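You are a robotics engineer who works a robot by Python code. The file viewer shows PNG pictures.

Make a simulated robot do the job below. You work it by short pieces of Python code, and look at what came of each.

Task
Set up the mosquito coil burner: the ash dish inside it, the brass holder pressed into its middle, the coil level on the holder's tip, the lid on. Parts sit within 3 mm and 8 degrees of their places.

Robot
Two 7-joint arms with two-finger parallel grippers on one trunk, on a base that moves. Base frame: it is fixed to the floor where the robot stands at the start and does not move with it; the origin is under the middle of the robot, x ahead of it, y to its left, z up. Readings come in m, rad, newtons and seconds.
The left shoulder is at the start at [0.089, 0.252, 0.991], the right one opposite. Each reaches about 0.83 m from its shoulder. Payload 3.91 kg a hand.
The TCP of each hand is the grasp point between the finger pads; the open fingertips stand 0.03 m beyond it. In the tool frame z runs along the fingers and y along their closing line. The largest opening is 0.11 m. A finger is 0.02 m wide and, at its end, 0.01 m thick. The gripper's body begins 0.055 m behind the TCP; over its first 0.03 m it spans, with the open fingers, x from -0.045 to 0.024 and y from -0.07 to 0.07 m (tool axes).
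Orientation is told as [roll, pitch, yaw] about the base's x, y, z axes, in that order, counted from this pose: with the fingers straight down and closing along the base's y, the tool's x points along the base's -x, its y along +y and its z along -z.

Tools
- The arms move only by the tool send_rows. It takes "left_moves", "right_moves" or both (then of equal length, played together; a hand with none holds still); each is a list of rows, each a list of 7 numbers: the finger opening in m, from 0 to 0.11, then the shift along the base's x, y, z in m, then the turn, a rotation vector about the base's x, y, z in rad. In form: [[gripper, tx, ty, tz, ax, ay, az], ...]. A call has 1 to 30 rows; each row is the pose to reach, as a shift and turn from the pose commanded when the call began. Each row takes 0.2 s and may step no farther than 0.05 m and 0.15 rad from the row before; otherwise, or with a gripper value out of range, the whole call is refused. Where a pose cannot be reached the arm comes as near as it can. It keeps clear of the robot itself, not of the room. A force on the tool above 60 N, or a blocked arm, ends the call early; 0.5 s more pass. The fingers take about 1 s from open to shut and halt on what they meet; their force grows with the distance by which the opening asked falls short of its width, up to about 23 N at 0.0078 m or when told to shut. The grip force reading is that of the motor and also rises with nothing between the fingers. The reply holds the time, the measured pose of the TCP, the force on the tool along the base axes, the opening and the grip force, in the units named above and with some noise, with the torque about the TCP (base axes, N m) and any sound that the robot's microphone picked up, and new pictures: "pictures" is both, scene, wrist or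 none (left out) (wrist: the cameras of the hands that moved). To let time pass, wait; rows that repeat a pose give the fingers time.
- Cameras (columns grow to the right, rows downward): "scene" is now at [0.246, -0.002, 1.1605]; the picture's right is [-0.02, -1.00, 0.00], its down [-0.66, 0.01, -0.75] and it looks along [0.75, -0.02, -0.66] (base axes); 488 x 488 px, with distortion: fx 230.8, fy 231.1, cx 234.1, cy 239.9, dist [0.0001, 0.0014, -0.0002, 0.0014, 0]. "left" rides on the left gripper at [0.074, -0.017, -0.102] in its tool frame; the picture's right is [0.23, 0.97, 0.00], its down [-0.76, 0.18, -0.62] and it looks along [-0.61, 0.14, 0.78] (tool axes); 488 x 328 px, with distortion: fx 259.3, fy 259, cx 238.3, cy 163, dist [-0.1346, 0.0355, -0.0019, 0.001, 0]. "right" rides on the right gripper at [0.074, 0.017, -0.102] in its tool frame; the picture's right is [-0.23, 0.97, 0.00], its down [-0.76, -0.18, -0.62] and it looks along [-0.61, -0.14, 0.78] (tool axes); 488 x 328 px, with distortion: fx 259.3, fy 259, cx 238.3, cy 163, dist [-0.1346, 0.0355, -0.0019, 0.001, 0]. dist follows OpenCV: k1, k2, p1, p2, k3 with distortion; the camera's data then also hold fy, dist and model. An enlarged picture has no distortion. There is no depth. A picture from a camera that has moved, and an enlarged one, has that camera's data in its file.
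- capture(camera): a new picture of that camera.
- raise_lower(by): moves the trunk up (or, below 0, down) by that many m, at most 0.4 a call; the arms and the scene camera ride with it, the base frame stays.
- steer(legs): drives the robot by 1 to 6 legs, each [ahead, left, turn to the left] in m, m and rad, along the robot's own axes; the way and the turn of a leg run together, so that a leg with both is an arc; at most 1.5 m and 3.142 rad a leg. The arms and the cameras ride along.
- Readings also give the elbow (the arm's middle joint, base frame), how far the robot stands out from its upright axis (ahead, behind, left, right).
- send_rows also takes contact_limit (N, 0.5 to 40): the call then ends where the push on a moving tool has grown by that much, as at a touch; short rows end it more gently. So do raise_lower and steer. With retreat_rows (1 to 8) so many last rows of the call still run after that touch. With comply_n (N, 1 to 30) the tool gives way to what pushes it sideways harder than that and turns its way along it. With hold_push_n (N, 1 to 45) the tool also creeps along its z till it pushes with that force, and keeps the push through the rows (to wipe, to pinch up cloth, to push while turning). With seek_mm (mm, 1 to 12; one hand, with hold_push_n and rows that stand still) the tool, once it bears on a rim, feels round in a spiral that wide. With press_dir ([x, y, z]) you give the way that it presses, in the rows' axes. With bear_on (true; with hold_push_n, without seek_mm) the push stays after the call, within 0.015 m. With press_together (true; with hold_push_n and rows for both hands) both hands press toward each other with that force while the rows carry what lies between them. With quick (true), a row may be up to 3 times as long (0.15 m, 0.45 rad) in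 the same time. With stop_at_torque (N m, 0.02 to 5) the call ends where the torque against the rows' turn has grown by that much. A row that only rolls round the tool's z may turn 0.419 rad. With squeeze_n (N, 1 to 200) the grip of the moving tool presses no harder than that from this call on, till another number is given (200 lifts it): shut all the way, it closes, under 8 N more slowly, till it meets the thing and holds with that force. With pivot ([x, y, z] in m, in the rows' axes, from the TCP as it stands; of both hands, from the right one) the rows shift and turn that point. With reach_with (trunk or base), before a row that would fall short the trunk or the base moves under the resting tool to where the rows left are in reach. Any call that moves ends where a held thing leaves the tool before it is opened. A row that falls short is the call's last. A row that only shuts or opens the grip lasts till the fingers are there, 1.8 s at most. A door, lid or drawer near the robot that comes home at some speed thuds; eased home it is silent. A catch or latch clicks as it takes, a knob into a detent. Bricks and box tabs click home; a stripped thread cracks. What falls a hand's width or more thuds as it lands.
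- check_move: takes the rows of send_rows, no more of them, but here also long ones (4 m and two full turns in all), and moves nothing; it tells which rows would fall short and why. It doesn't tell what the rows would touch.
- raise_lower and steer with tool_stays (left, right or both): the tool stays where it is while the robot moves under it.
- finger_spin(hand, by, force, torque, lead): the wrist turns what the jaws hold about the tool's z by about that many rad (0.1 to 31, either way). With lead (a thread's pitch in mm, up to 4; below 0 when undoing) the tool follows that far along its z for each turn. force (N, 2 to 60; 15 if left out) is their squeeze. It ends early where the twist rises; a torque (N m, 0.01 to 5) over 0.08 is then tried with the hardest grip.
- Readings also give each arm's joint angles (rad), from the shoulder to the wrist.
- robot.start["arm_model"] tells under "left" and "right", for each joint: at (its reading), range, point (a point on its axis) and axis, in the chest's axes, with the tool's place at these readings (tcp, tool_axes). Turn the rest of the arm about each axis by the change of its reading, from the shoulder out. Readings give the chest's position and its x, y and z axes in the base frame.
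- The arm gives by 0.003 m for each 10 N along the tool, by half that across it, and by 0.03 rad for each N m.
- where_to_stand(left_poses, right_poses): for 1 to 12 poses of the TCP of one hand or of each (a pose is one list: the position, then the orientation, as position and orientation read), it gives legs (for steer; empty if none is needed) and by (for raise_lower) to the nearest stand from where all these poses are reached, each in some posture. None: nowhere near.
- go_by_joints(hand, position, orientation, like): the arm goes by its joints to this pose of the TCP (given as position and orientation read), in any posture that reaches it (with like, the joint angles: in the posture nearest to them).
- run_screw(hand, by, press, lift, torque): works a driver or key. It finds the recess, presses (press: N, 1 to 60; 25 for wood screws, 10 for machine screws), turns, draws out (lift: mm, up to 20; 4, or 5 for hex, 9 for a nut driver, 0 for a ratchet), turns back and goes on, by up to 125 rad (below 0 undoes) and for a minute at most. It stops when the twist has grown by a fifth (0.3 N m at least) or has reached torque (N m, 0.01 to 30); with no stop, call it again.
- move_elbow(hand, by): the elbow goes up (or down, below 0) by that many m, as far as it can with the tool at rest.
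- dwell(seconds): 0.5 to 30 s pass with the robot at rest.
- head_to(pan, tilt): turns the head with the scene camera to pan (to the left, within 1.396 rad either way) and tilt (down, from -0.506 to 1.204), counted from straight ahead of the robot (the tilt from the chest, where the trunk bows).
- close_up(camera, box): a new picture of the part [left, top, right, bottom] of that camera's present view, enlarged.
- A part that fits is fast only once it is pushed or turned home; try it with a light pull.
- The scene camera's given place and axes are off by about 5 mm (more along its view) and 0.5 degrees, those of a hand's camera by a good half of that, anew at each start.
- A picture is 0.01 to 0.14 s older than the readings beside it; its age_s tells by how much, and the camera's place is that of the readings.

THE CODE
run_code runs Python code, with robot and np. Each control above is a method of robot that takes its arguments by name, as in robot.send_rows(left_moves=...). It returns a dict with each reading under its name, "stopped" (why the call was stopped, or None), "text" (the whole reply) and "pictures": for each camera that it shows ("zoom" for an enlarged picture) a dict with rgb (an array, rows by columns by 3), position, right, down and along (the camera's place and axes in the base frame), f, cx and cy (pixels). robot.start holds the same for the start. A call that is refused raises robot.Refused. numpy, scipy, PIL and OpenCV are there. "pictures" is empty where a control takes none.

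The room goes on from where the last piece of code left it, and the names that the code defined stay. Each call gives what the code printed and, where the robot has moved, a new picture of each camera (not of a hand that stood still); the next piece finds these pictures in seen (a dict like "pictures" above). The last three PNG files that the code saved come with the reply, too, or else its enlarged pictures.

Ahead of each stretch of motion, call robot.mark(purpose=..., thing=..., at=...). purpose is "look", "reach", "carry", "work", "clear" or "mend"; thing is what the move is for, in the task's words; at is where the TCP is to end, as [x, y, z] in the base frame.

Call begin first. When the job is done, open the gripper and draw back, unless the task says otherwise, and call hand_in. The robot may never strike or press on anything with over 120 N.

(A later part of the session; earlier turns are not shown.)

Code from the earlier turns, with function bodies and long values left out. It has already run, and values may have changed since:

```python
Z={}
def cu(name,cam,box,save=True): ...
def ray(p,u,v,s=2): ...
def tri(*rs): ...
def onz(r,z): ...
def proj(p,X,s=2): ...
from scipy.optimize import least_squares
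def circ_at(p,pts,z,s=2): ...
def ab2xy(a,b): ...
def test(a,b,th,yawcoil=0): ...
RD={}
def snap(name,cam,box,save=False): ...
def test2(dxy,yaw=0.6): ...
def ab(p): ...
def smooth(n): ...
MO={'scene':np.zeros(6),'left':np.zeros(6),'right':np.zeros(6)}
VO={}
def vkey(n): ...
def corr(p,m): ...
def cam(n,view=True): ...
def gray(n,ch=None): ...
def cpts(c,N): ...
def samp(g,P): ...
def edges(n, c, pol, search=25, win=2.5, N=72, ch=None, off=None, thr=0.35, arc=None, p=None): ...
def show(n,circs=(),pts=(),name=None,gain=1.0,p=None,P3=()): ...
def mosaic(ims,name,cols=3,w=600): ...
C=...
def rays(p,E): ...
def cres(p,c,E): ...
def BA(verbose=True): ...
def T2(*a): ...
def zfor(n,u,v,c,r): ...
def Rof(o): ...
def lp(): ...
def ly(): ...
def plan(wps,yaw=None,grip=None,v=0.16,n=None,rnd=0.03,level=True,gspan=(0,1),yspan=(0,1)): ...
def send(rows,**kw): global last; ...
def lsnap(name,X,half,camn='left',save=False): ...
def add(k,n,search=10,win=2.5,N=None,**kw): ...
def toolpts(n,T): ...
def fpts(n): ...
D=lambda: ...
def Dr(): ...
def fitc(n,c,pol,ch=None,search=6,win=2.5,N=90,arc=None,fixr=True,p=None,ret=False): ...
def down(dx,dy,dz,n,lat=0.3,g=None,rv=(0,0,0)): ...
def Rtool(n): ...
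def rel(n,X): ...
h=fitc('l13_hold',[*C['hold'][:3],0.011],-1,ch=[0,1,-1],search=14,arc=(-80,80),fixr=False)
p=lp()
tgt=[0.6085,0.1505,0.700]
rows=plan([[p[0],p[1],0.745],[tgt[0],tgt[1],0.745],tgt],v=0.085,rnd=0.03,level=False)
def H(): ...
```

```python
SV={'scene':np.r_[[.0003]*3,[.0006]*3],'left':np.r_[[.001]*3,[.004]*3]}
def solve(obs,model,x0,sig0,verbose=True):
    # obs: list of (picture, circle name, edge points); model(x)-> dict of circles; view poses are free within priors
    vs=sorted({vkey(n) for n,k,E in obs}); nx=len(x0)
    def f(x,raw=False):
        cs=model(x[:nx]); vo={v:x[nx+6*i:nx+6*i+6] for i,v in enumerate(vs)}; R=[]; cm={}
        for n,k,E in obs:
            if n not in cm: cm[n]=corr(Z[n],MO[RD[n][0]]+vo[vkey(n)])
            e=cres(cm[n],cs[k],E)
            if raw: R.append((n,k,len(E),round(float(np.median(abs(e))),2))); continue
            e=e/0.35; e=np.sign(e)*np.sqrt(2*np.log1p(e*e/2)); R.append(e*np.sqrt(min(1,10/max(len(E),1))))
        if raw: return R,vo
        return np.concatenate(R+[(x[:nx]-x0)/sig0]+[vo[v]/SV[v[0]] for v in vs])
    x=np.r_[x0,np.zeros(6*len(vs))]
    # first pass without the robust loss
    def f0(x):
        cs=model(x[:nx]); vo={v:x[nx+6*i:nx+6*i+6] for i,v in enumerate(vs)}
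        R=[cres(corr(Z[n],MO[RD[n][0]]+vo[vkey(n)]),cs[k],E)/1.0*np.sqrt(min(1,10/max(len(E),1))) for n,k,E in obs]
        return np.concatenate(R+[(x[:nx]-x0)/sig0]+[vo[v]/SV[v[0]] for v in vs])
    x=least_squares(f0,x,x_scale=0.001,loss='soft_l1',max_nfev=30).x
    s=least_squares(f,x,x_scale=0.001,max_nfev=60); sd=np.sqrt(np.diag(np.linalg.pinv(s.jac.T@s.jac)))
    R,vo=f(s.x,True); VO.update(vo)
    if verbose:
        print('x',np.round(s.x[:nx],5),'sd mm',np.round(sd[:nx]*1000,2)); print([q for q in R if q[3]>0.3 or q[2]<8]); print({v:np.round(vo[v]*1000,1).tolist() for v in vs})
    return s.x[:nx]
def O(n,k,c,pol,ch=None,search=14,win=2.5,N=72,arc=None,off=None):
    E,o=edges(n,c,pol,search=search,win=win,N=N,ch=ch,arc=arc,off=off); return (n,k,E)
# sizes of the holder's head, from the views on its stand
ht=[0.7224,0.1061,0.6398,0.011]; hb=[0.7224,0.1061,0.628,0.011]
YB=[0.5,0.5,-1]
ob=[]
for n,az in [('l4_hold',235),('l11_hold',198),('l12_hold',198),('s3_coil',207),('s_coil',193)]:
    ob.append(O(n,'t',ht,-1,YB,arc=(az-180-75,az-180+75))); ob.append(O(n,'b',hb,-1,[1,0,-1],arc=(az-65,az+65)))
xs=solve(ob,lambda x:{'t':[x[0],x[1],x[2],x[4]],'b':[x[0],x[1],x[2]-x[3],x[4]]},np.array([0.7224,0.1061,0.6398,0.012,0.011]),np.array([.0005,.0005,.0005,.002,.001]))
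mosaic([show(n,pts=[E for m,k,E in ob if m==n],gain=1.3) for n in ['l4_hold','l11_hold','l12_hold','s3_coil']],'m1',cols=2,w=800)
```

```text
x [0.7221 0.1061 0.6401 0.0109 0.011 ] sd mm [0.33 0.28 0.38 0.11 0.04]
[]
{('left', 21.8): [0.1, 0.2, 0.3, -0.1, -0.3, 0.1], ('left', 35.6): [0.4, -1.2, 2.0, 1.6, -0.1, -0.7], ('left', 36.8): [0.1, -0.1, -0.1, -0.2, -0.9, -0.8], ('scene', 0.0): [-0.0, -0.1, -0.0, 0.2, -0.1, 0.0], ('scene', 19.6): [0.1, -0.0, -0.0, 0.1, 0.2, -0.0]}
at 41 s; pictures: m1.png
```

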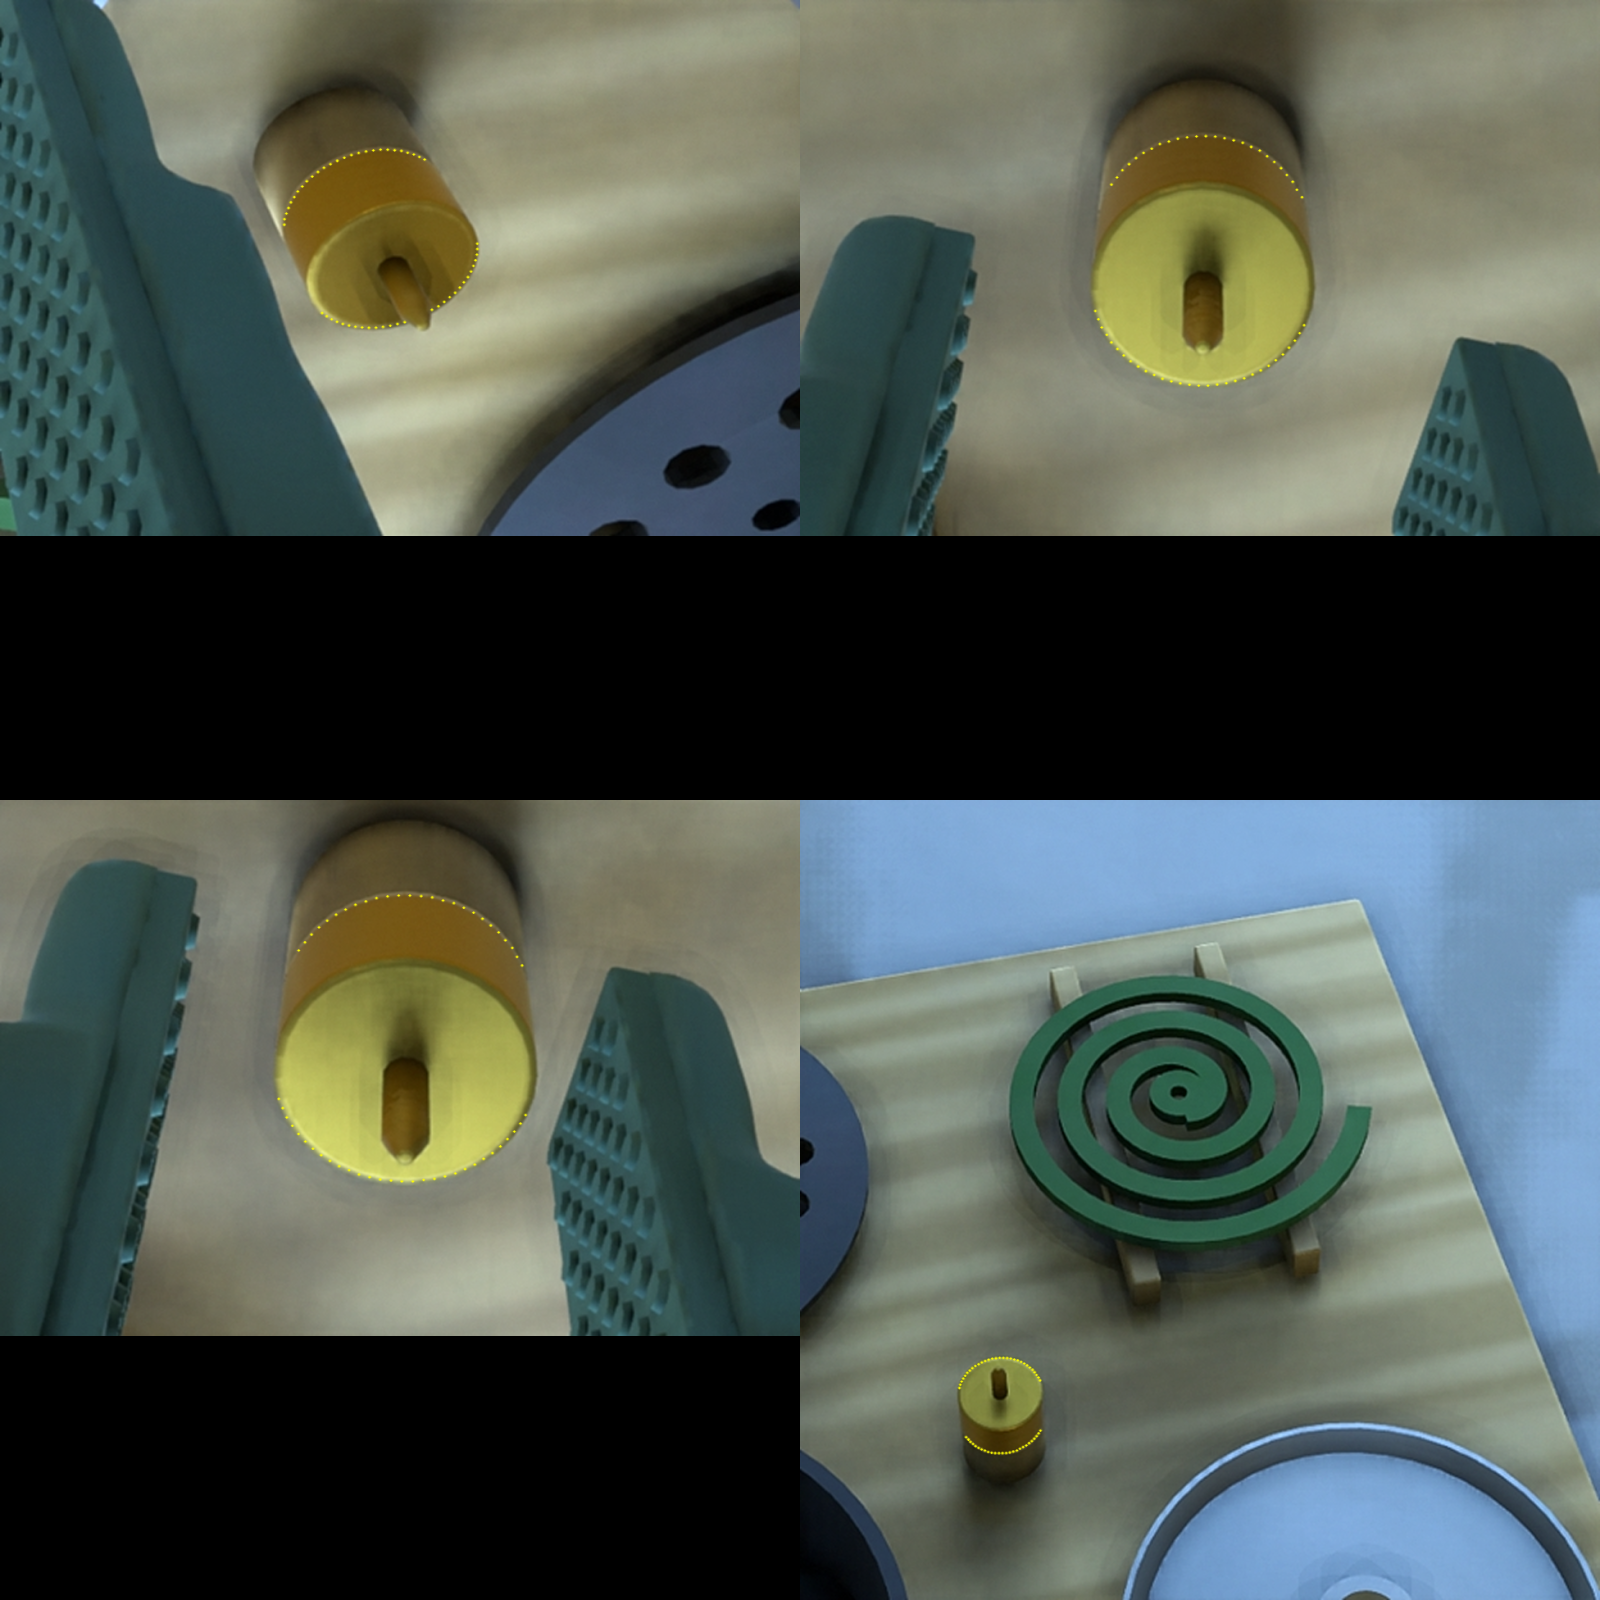

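```python
SK=np.array([0.608,0.1507]); ZS=0.6356; ZR=0.6698
def potc(): return {'si':[*SK,ZS,0.0047],'ri':[*SK,ZR,0.06395],'ro':[*SK,ZR,0.0679]}
def meas_holder(t):
    lsnap('lh'+t,[*SK,(ZS+lp()[2]-0.021)/2+0.003],60); lsnap('sh'+t,[*SK,0.655],36,'scene'); snap('la'+t,'left',[60,0,420,242])
    p=lp(); x0=np.array([p[0],p[1],p[2]-0.021])
    mod=lambda x:{**potc(),'t':[x[0],x[1],x[2],0.011],'b':[x[0],x[1],x[2]-0.0109,0.011]}
    c=mod(x0); L,S,A='lh'+t,'sh'+t,'la'+t
    ob=[O(L,'b',c['b'],-1,YB,arc=(140,250),search=20),O(L,'t',c['t'],-1,YB,arc=(-40,60),search=20),O(A,'ri',c['ri'],1,arc=(60,320),search=6,N=120),
        O(S,'b',c['b'],-1,YB,arc=(165,255),search=12),O(S,'ri',c['ri'],1,arc=(170,340),search=3,N=120)]
    if p[2]>0.692: ob+=[O(L,'si',c['si'],1,search=14,N=32),O(S,'si',c['si'],1,search=3,N=32)]
    ob=[o for o in ob if len(o[2])>3]
    x=solve(ob,mod,x0,np.array([.003,.003,.0015])); c=mod(x)
    print('holder - socket mm',np.round((x[:2]-SK)*1000,2),'head bottom over socket',round((x[2]-0.0114-ZS)*1000,1))
    mosaic([show(n,circs=c.values(),pts=[E for m,k,E in ob if m==n],gain=1.4) for n in (L,S,A)],'m1',cols=2,w=800)
    return x
hx=meas_holder('15')
```

```text
x [0.6105 0.1508 0.6799] sd mm [0.08 0.09 0.18]
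[('la15', 'ri', 45, 0.35)]
{('left', 40.8): [-1.1, -0.9, 0.3, 2.1, -0.1, 2.0], ('scene', 40.8): [-0.1, -0.1, 0.1, -0.0, 0.0, -0.1]}
holder - socket mm [2.48 0.09] head bottom over socket 32.9
at 41 s; pictures: m1.png
```

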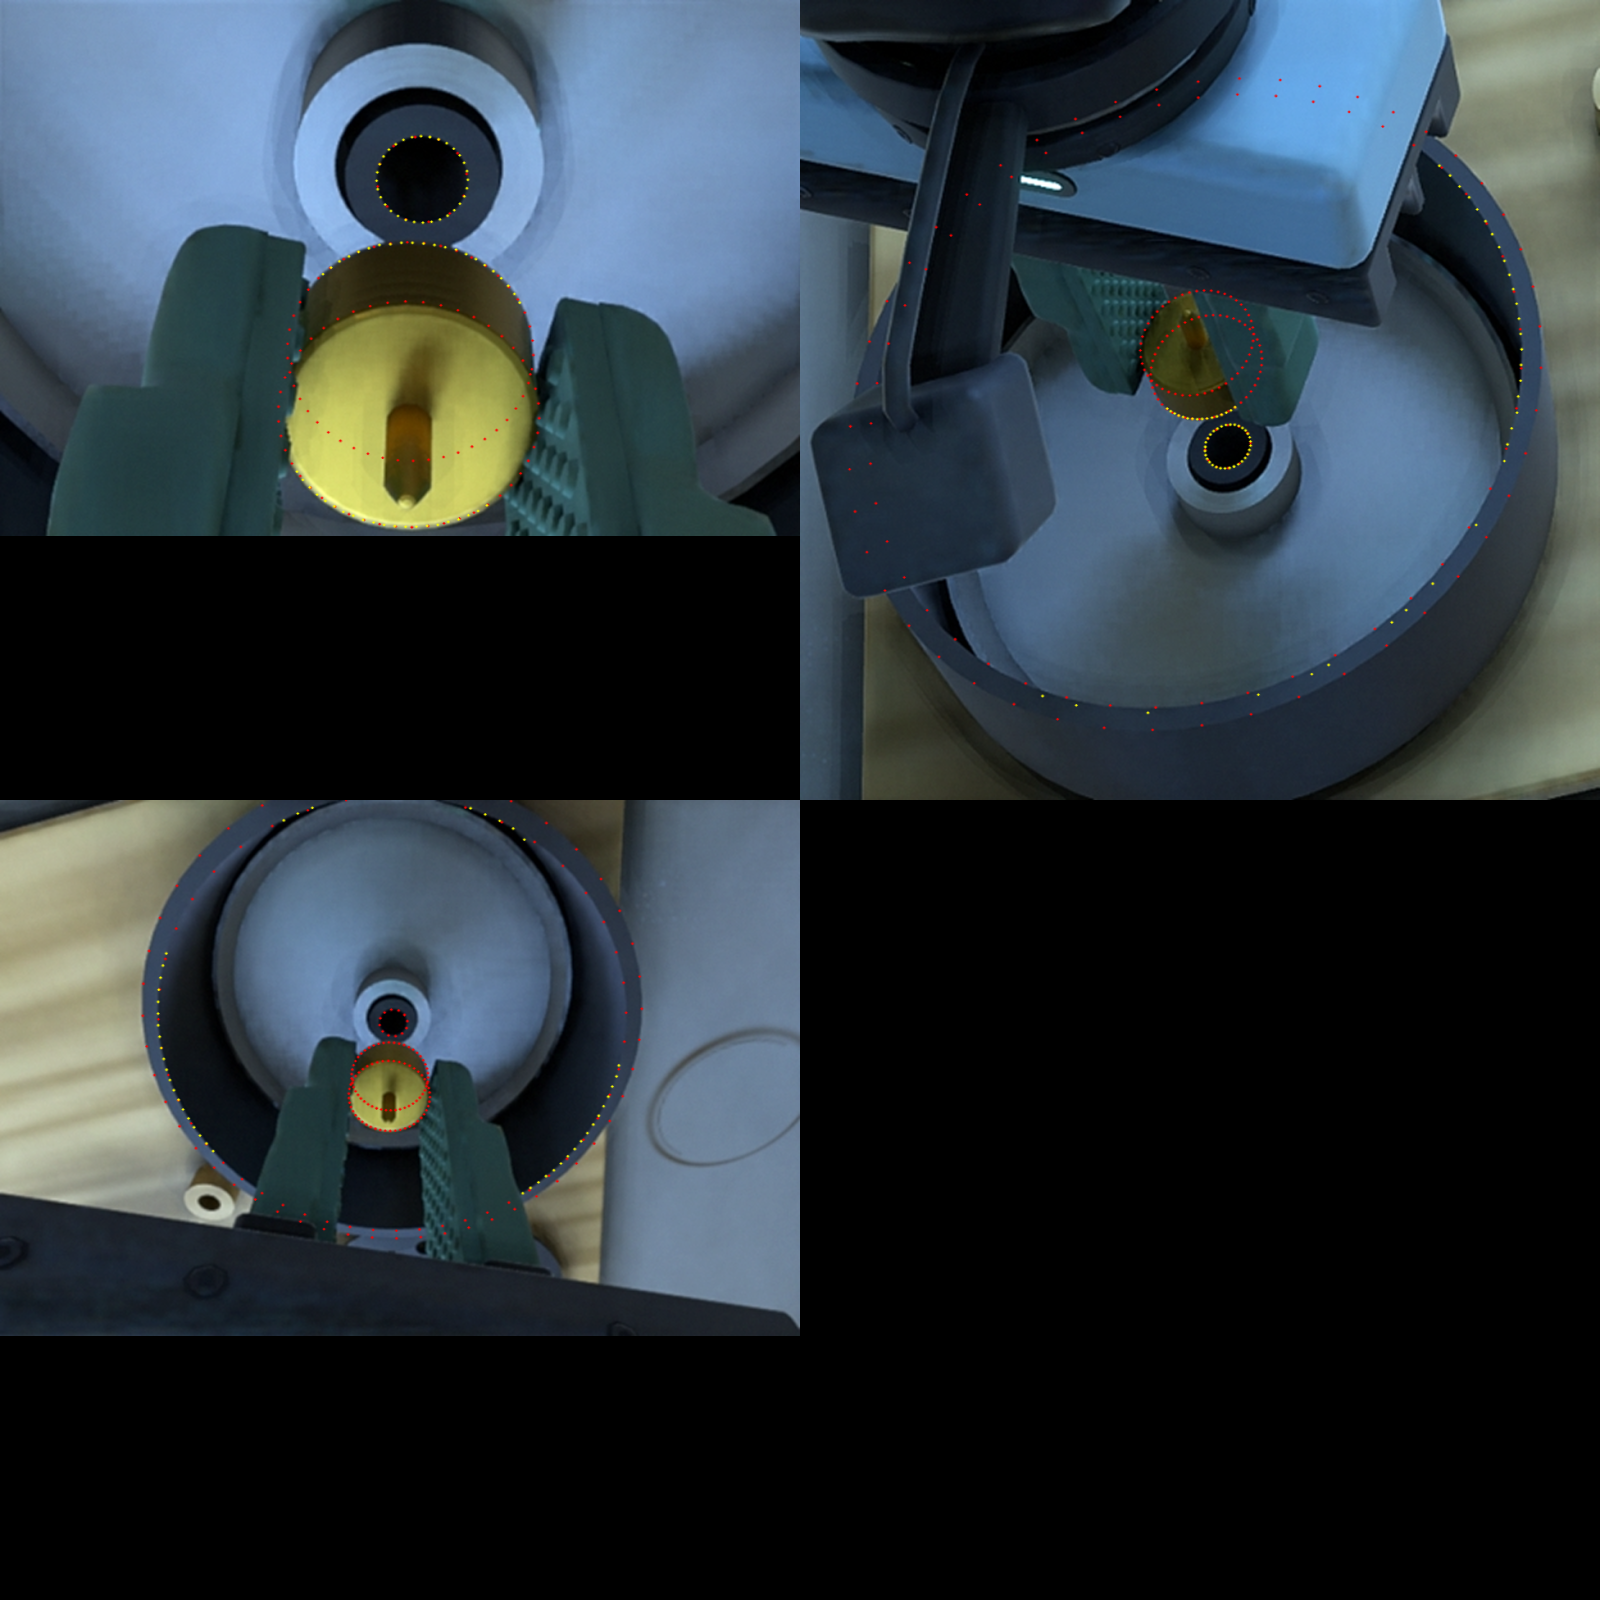

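```python
cc=[0.6075,0.1504,0.635,0.01315]
ob=[O('lh15','si',potc()['si'],1,search=3,N=32),O('sh15','si',potc()['si'],1,search=3,N=32),O('la15','ri',potc()['ri'],1,arc=(60,320),search=3,N=120),
    O('lh15','ci',[*cc[:3],0.0087],1,search=8,arc=(90,300)),O('sh15','ci',[*cc[:3],0.0087],1,search=5,arc=(130,330)),
    O('lh15','co',cc,1,search=8,arc=(150,240)),O('sh15','co',cc,-1,search=5,arc=(170,290))]
ob[5]=O('lh15','co',cc,-1,search=8,arc=(150,240))
COL=solve(ob,lambda x:{**potc(),'ci':[*x[:3],0.00875],'co':[*x[:3],x[3]]},np.array(cc),np.array([.002,.002,.002,.0005]))
def potc(): return {'si':[*SK,ZS,0.0047],'ri':[*SK,ZR,0.06395],'ro':[*SK,ZR,0.0679],'co':list(COL),'ci':[*COL[:3],0.00875]}
def meas_holder(t):
    lsnap('lh'+t,[*SK,(ZS+lp()[2]-0.021)/2],60); lsnap('sh'+t,[*SK,0.655],36,'scene'); snap('la'+t,'left',[60,0,420,242])
    p=lp(); x0=np.array([p[0]-0.0005,p[1]-0.001,p[2]-0.021])
    mod=lambda x:{**potc(),'t':[x[0],x[1],x[2],0.011],'b':[x[0],x[1],x[2]-0.0109,0.011]}
    c=mod(x0); L,S,A='lh'+t,'sh'+t,'la'+t
    ob=[O(L,'b',c['b'],-1,YB,arc=(140,250),search=20),O(L,'t',c['t'],-1,YB,arc=(-40,60),search=20),O(A,'ri',c['ri'],1,arc=(60,140),search=6,N=120),O(A,'ri',c['ri'],1,arc=(240,320),search=6,N=120),
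        O(S,'b',c['b'],-1,YB,arc=(165,255),search=12),O(S,'ri',c['ri'],1,arc=(300,350),search=2,N=120),
        O(L,'co',c['co'],-1,search=18,arc=(135,255)),O(S,'co',c['co'],-1,search=3,arc=(170,290))]
    if p[2]>0.679: ob+=[O(L,'ci',c['ci'],1,search=18,arc=(140,250)),O(S,'ci',c['ci'],1,search=3,arc=(170,290))]
    ob=[o for o in ob if len(o[2])>3]
    x=solve(ob,mod,x0,np.array([.003,.003,.0015])); c=mod(x)
    print('holder - socket mm',np.round((x[:2]-SK)*1000,2),'head bottom over socket',round((x[2]-0.0114-ZS)*1000,1))
    mosaic([show(n,circs=c.values(),pts=[E for m,k,E in ob if m==n],gain=1.4) for n in (L,S)],'m1',cols=2,w=900)
    return x
send(down(-0.0021,-0.0001,-0.0165,4,lat=0.7),contact_limit=3)
hx=meas_holder('16')
```

```text
x [0.6075 0.1501 0.6346 0.0131] sd mm [0.1  0.06 0.29 0.03]
[]
{('left', 40.8): [-0.6, -0.5, 0.3, 4.1, -2.0, -0.7], ('scene', 40.8): [-0.0, -0.0, 0.0, 0.0, -0.0, 0.0]}
t 42.0 pos [0.608, 0.1508, 0.6844] ori [-0.007, 0.001, 0.152] F [0.9, 0.9, -0.8] T [0.0, -0.03, 0.01] w 0.0206 gf 23.4 stop None
["left joints allow a turn about the tool's z of: [4.363, -1.745]"]
x [0.6083 0.1509 0.6646] sd mm [0.07 0.06 0.14]
[('lh16', 'b', 22, 0.33), ('la16', 'ri', 19, 0.34), ('sh16', 'co', 20, 1.64)]
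{('left', 42.0): [-0.3, -0.3, 0.8, -1.0, 1.4, 1.3], ('scene', 42.0): [0.0, -0.0, -0.1, 0.1, -0.1, 0.0]}
holder - socket mm [0.26 0.15] head bottom over socket 17.6
at 42 s; pictures: scene, left, m1.png
```

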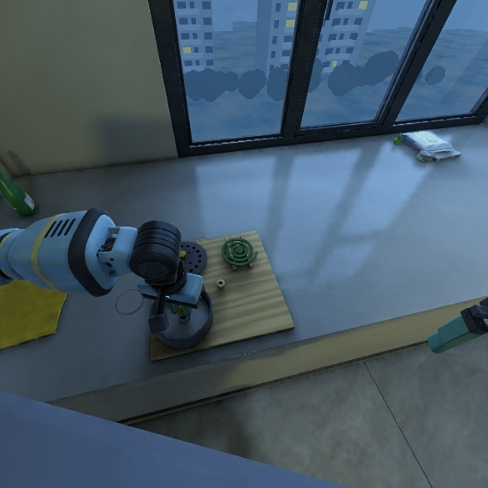

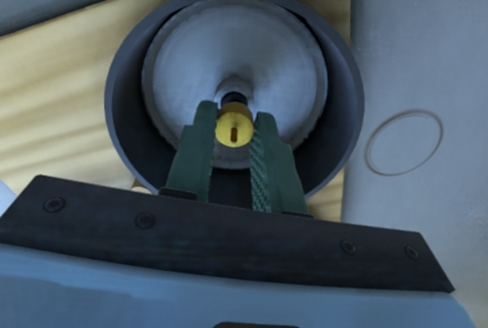

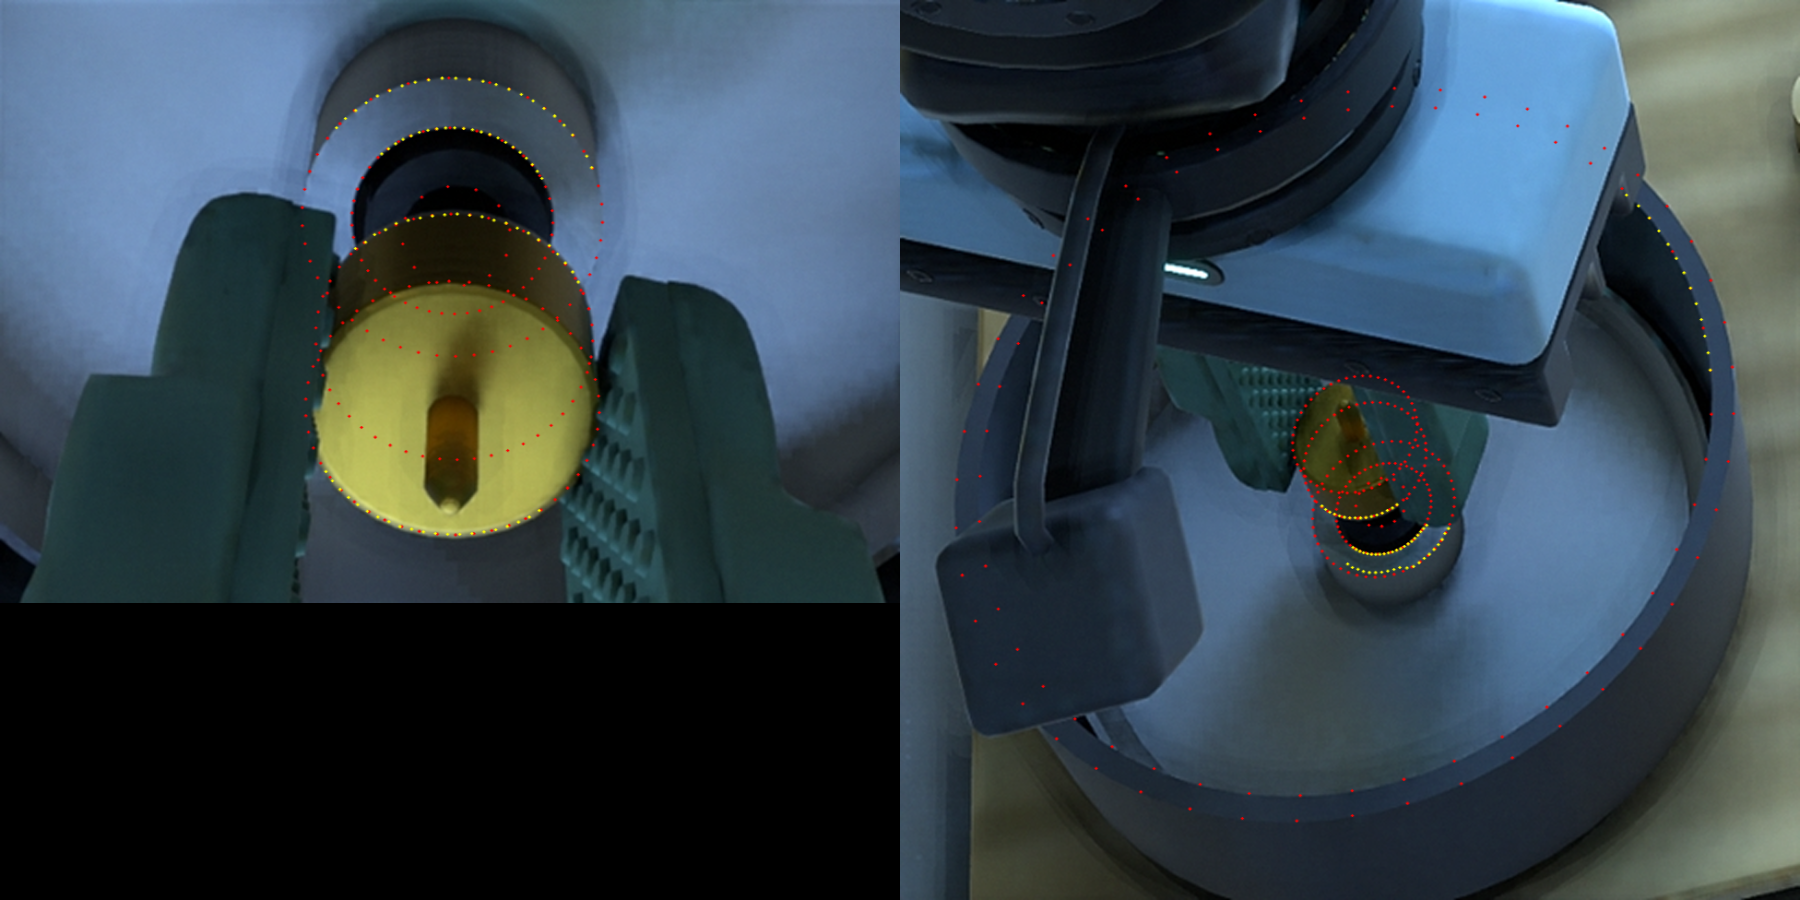

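```python
send(down(0.0,0.0,-0.018,9),contact_limit=5)
hx=meas_holder('17')
```

```text
t 44.1 pos [0.6076, 0.1517, 0.6725] ori [-0.007, 0.001, 0.152] F [0.5, 0.1, -2.5] T [0.0, 0.02, -0.01] w 0.0206 gf 23.4 stop stopped in row 8 (left hand): the force on the tool changed by as much as was asked; the commanded pose now lies on the row's line, as far along as the tool got
["left joints allow a turn about the tool's z of: [4.363, -1.745]", "stopped in row 8 (left hand): the force on the tool changed by as much as was asked; the commanded pose now lies on the row's line, as far along as the tool got"]
x [0.6113 0.1519 0.6512] sd mm [0.08 0.07 0.15]
[('la17', 'ri', 16, 1.05), ('la17', 'ri', 19, 1.36), ('sh17', 'b', 16, 5.11), ('sh17', 'ri', 11, 0.8), ('lh17', 'co', 16, 0.5), ('sh17', 'co', 8, 0.66)]
{('left', 44.1): [-0.6, 1.3, 3.3, 0.9, -1.4, -0.5], ('scene', 44.1): [-0.3, -0.6, 0.1, 1.3, -0.6, 0.5]}
holder - socket mm [3.34 1.16] head bottom over socket 4.2
at 44 s; pictures: scene, left, m1.png
```

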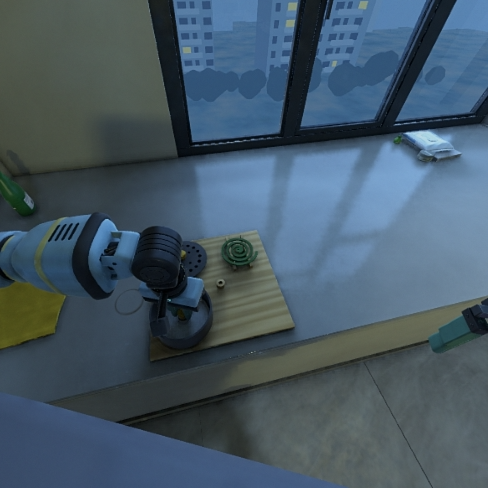

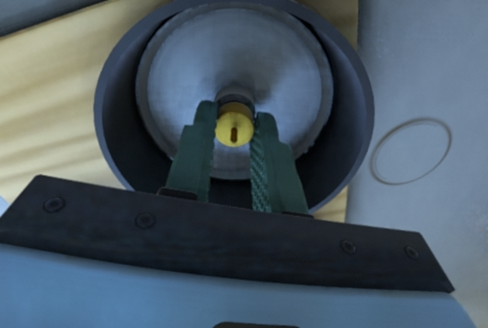

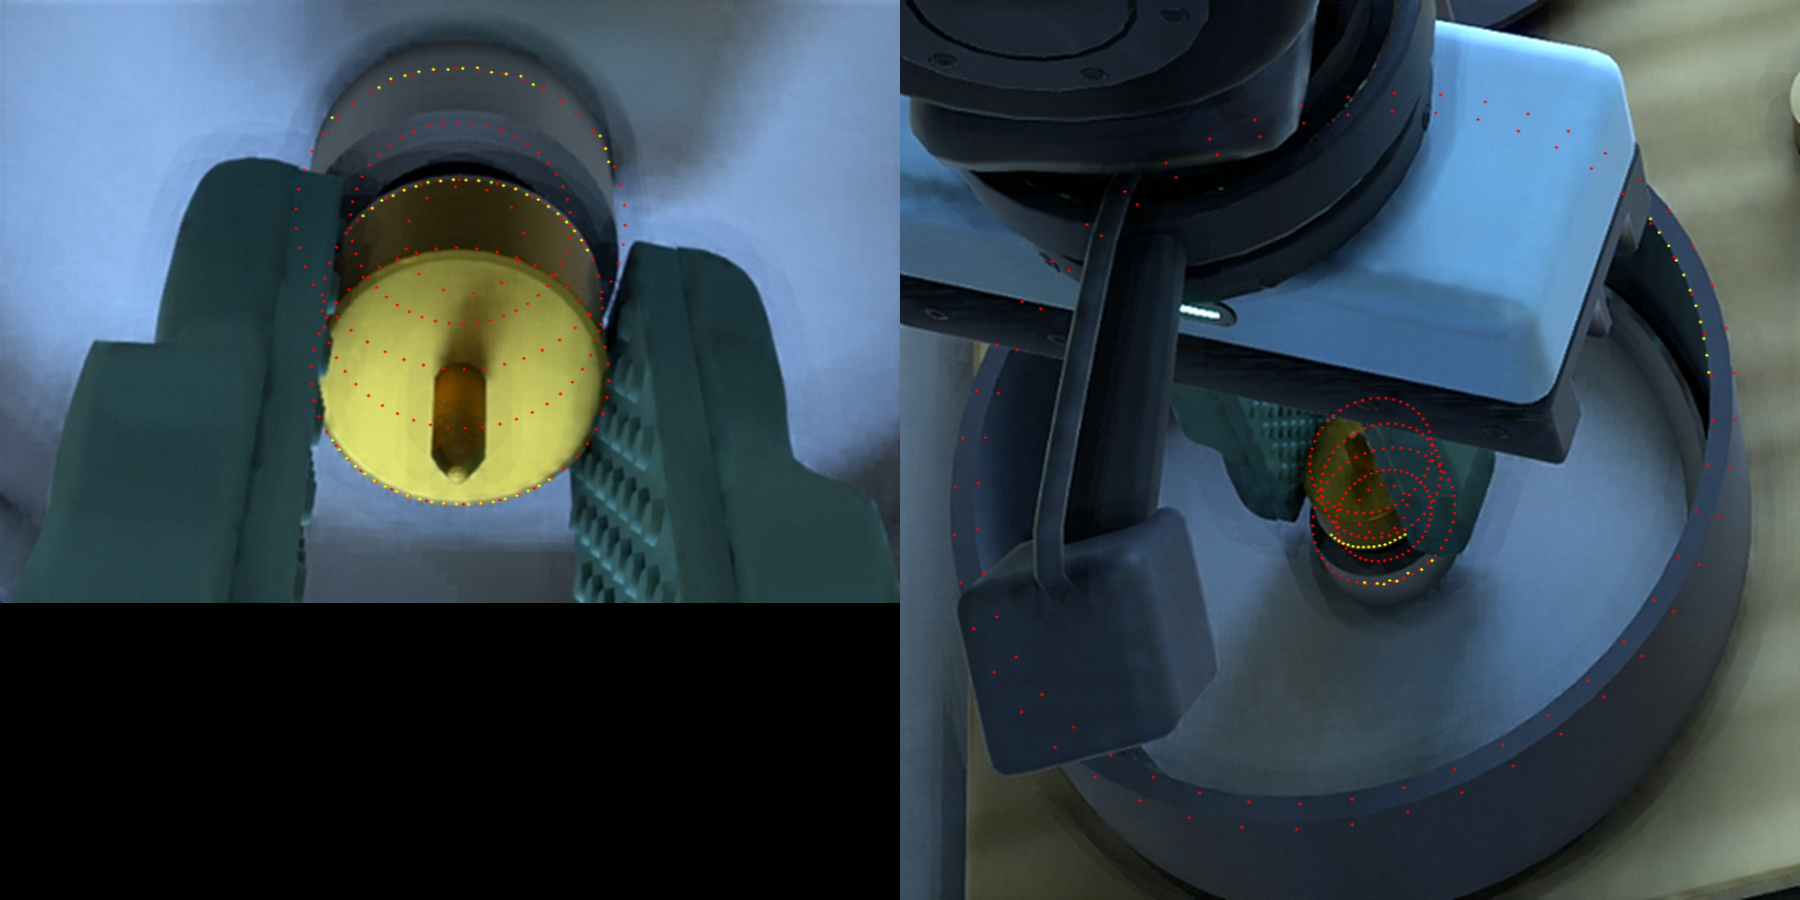

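```python
def meas_holder2(t,take=True):
    if take: lsnap('lh'+t,[*SK,(ZS+lp()[2]-0.021)/2],60); lsnap('sh'+t,[*SK,0.655],36,'scene'); snap('la'+t,'left',[60,0,420,242])
    L,S,A='lh'+t,'sh'+t,'la'+t; VO.pop(vkey(L),None); VO.pop(vkey(S),None)
    p=lp(); x0=np.array([SK[0],SK[1],p[2]-0.020])
    mod=lambda x:{**potc(),'t':[x[0],x[1],x[2],0.011],'b':[x[0],x[1],x[2]-0.0109,0.011]}
    c=mod(x0)
    ob=[O(L,'b',c['b'],-1,YB,arc=(140,250),search=20),O(L,'t',c['t'],-1,YB,arc=(-40,60),search=20),O(A,'ri',c['ri'],1,arc=(60,320),search=5,N=120),O(A,'ro',c['ro'],1,arc=(60,320),search=5,N=120),
        O(S,'b',c['b'],-1,YB,arc=(165,255),search=6),O(S,'ri',c['ri'],1,arc=(300,350),search=2,N=120),O(S,'ri',c['ri'],-1,arc=(180,270),search=2,N=120)]
    ob=[o for o in ob if len(o[2])>3]
    x=solve(ob,mod,x0,np.array([.003,.003,.003])); c=mod(x)
    print('holder - socket mm',np.round((x[:2]-SK)*1000,2),'head bottom over socket',round((x[2]-0.0114-ZS)*1000,1),'in hand',Rtool(L).T@(x-cam(L)['position']))
    mosaic([show(n,circs=[c[k] for k in ('t','b','co','ci','ri')],gain=1.6) for n in (L,S)],'m1',cols=2,w=900)
    return x
hx=meas_holder2('17',False)
```

```text
x [0.6081 0.1508 0.6521] sd mm [0.07 0.05 0.12]
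[]
{('left', 44.1): [-0.7, -1.1, 0.4, -1.2, 0.2, 1.2], ('scene', 44.1): [0.0, -0.0, -0.0, 0.2, -0.1, 0.1]}
holder - socket mm [0.08 0.1 ] head bottom over socket 5.1 in hand [ 0.0727  0.0153 -0.1212]
at 44 s; pictures: m1.png
```

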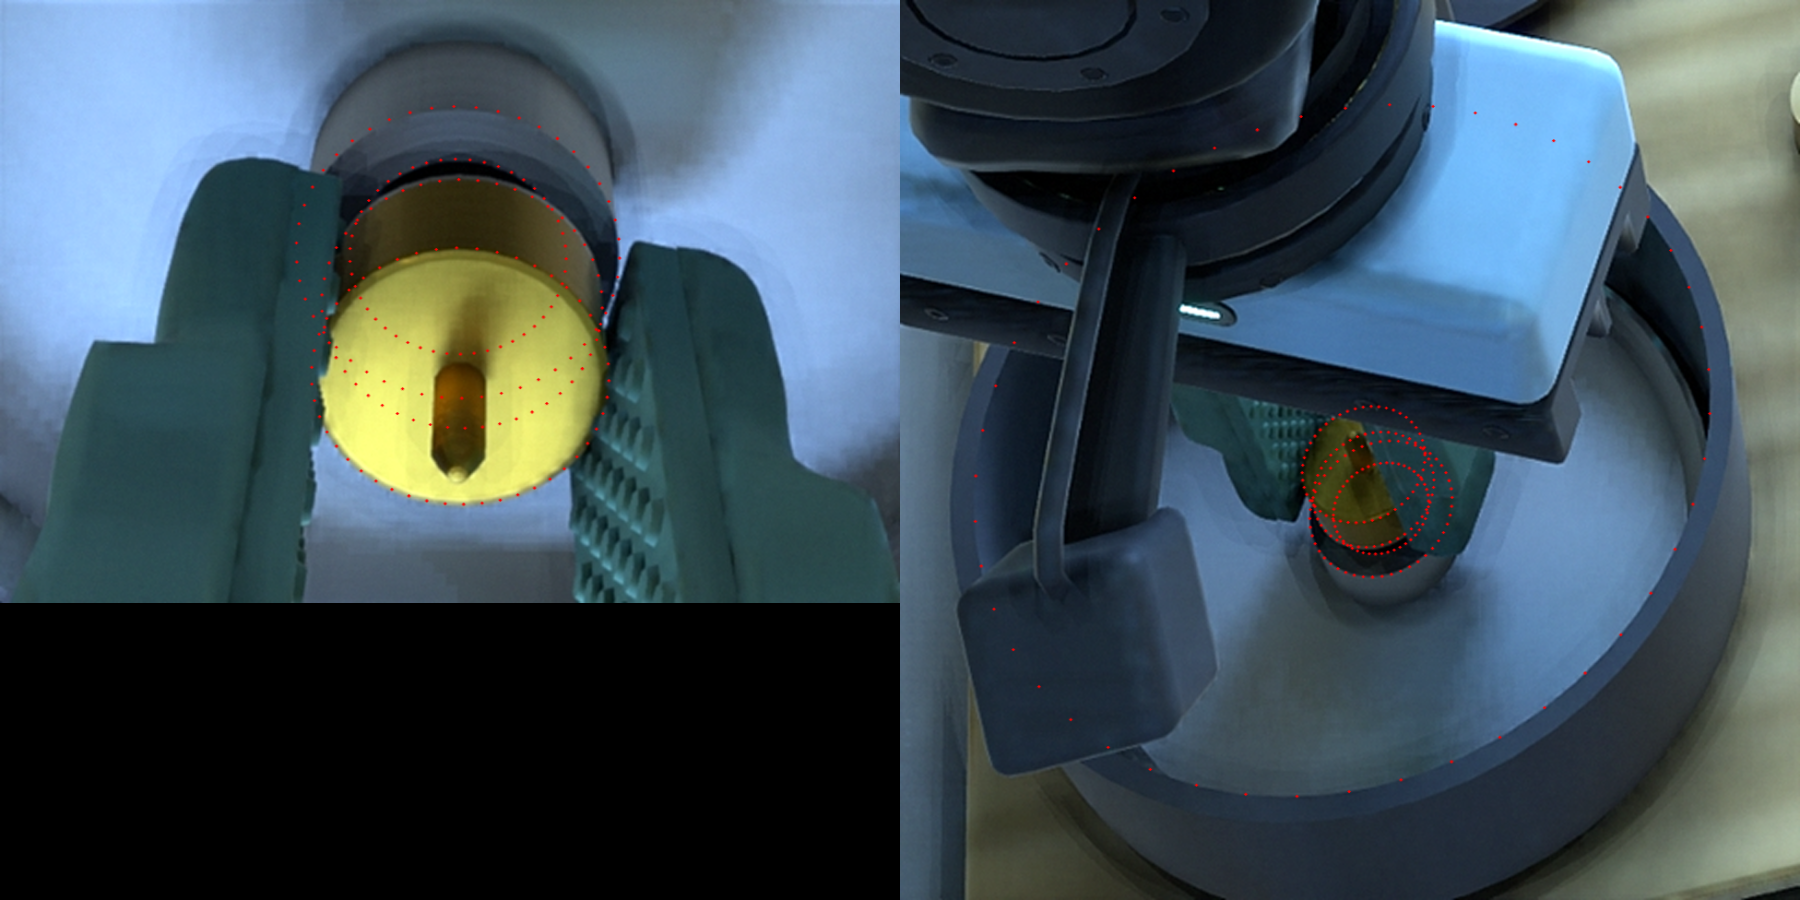

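```python
robot.mark(purpose='work',thing='brass holder',at=[0.6076,0.1517,0.667])
send(down(0,0,-0.015,10),contact_limit=25)
hx=meas_holder2('18')
```

```text
t 46.6 pos [0.6082, 0.1521, 0.6668] ori [-0.008, -0.005, 0.15] F [-2.5, 0.4, 17.8] T [0.03, 0.06, -0.02] w 0.0207 gf 22.9 stop None
["left joints allow a turn about the tool's z of: [4.363, -2.094]", 'heard: snap']
x [0.608  0.1508 0.6475] sd mm [0.07 0.05 0.13]
[('la18', 'ri', 41, 0.32)]
{('left', 46.6): [-0.3, -0.6, 0.2, -0.8, 1.4, 1.6], ('scene', 46.6): [-0.0, 0.0, -0.0, 0.2, -0.2, 0.1]}
holder - socket mm [0.05 0.09] head bottom over socket 0.5 in hand [ 0.0719  0.0154 -0.1205]
at 47 s; pictures: scene, left, m1.png
```

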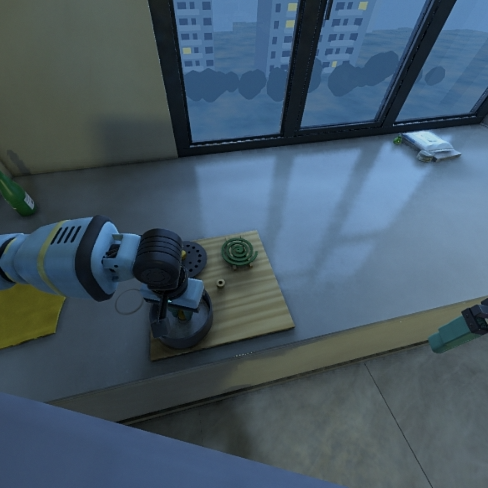

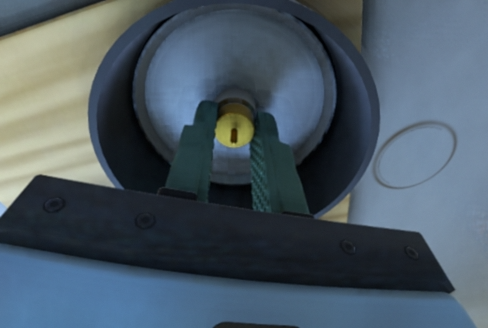

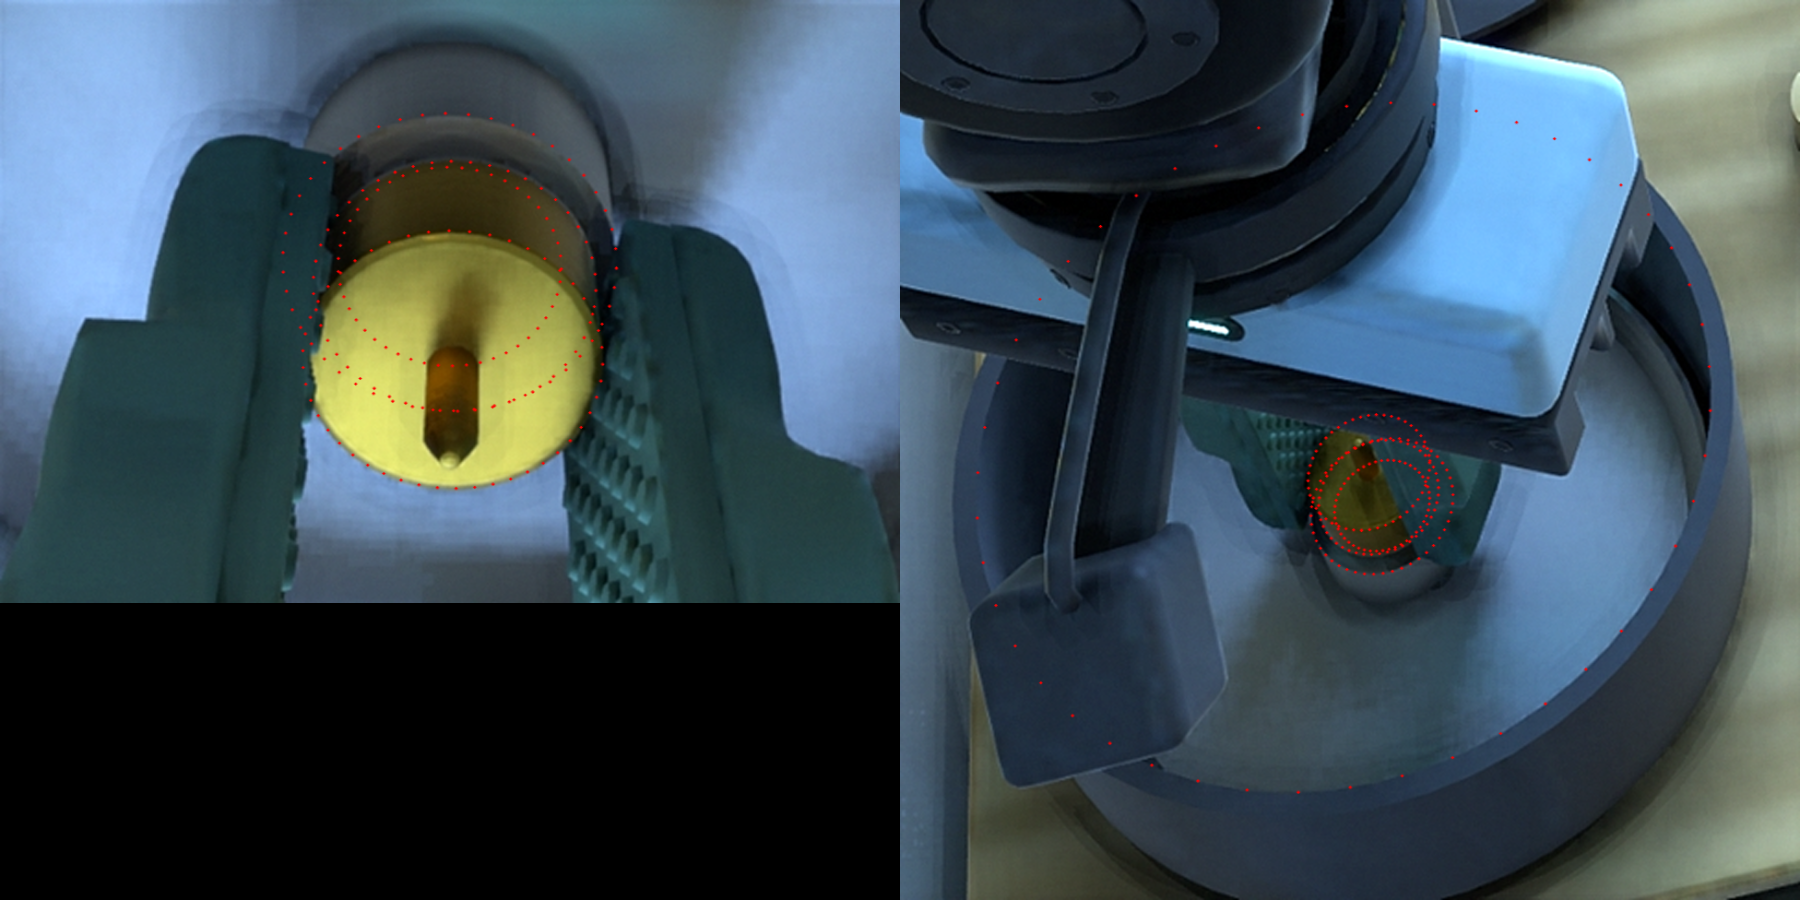

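```python
rows=down(0,0,0.0103,4); rows+= [rows[-1]]*2
send(rows)
hx=meas_holder2('19')
```

```text
t 47.8 pos [0.6084, 0.1522, 0.6669] ori [-0.01, 0.0, 0.152] F [-0.2, -0.7, -6.3] T [-0.02, -0.01, -0.01] w 0.0204 gf 23.1 stop None
["left joints allow a turn about the tool's z of: [4.363, -1.745]"]
x [0.6082 0.1508 0.6476] sd mm [0.07 0.05 0.12]
[]
{('left', 47.8): [-0.3, -0.5, 0.6, -2.4, 1.6, 1.7], ('scene', 47.8): [-0.0, 0.0, -0.0, 0.0, -0.1, 0.1]}
holder - socket mm [0.19 0.14] head bottom over socket 0.6 in hand [ 0.0723  0.0156 -0.1198]
at 48 s; pictures: scene, m1.png
```

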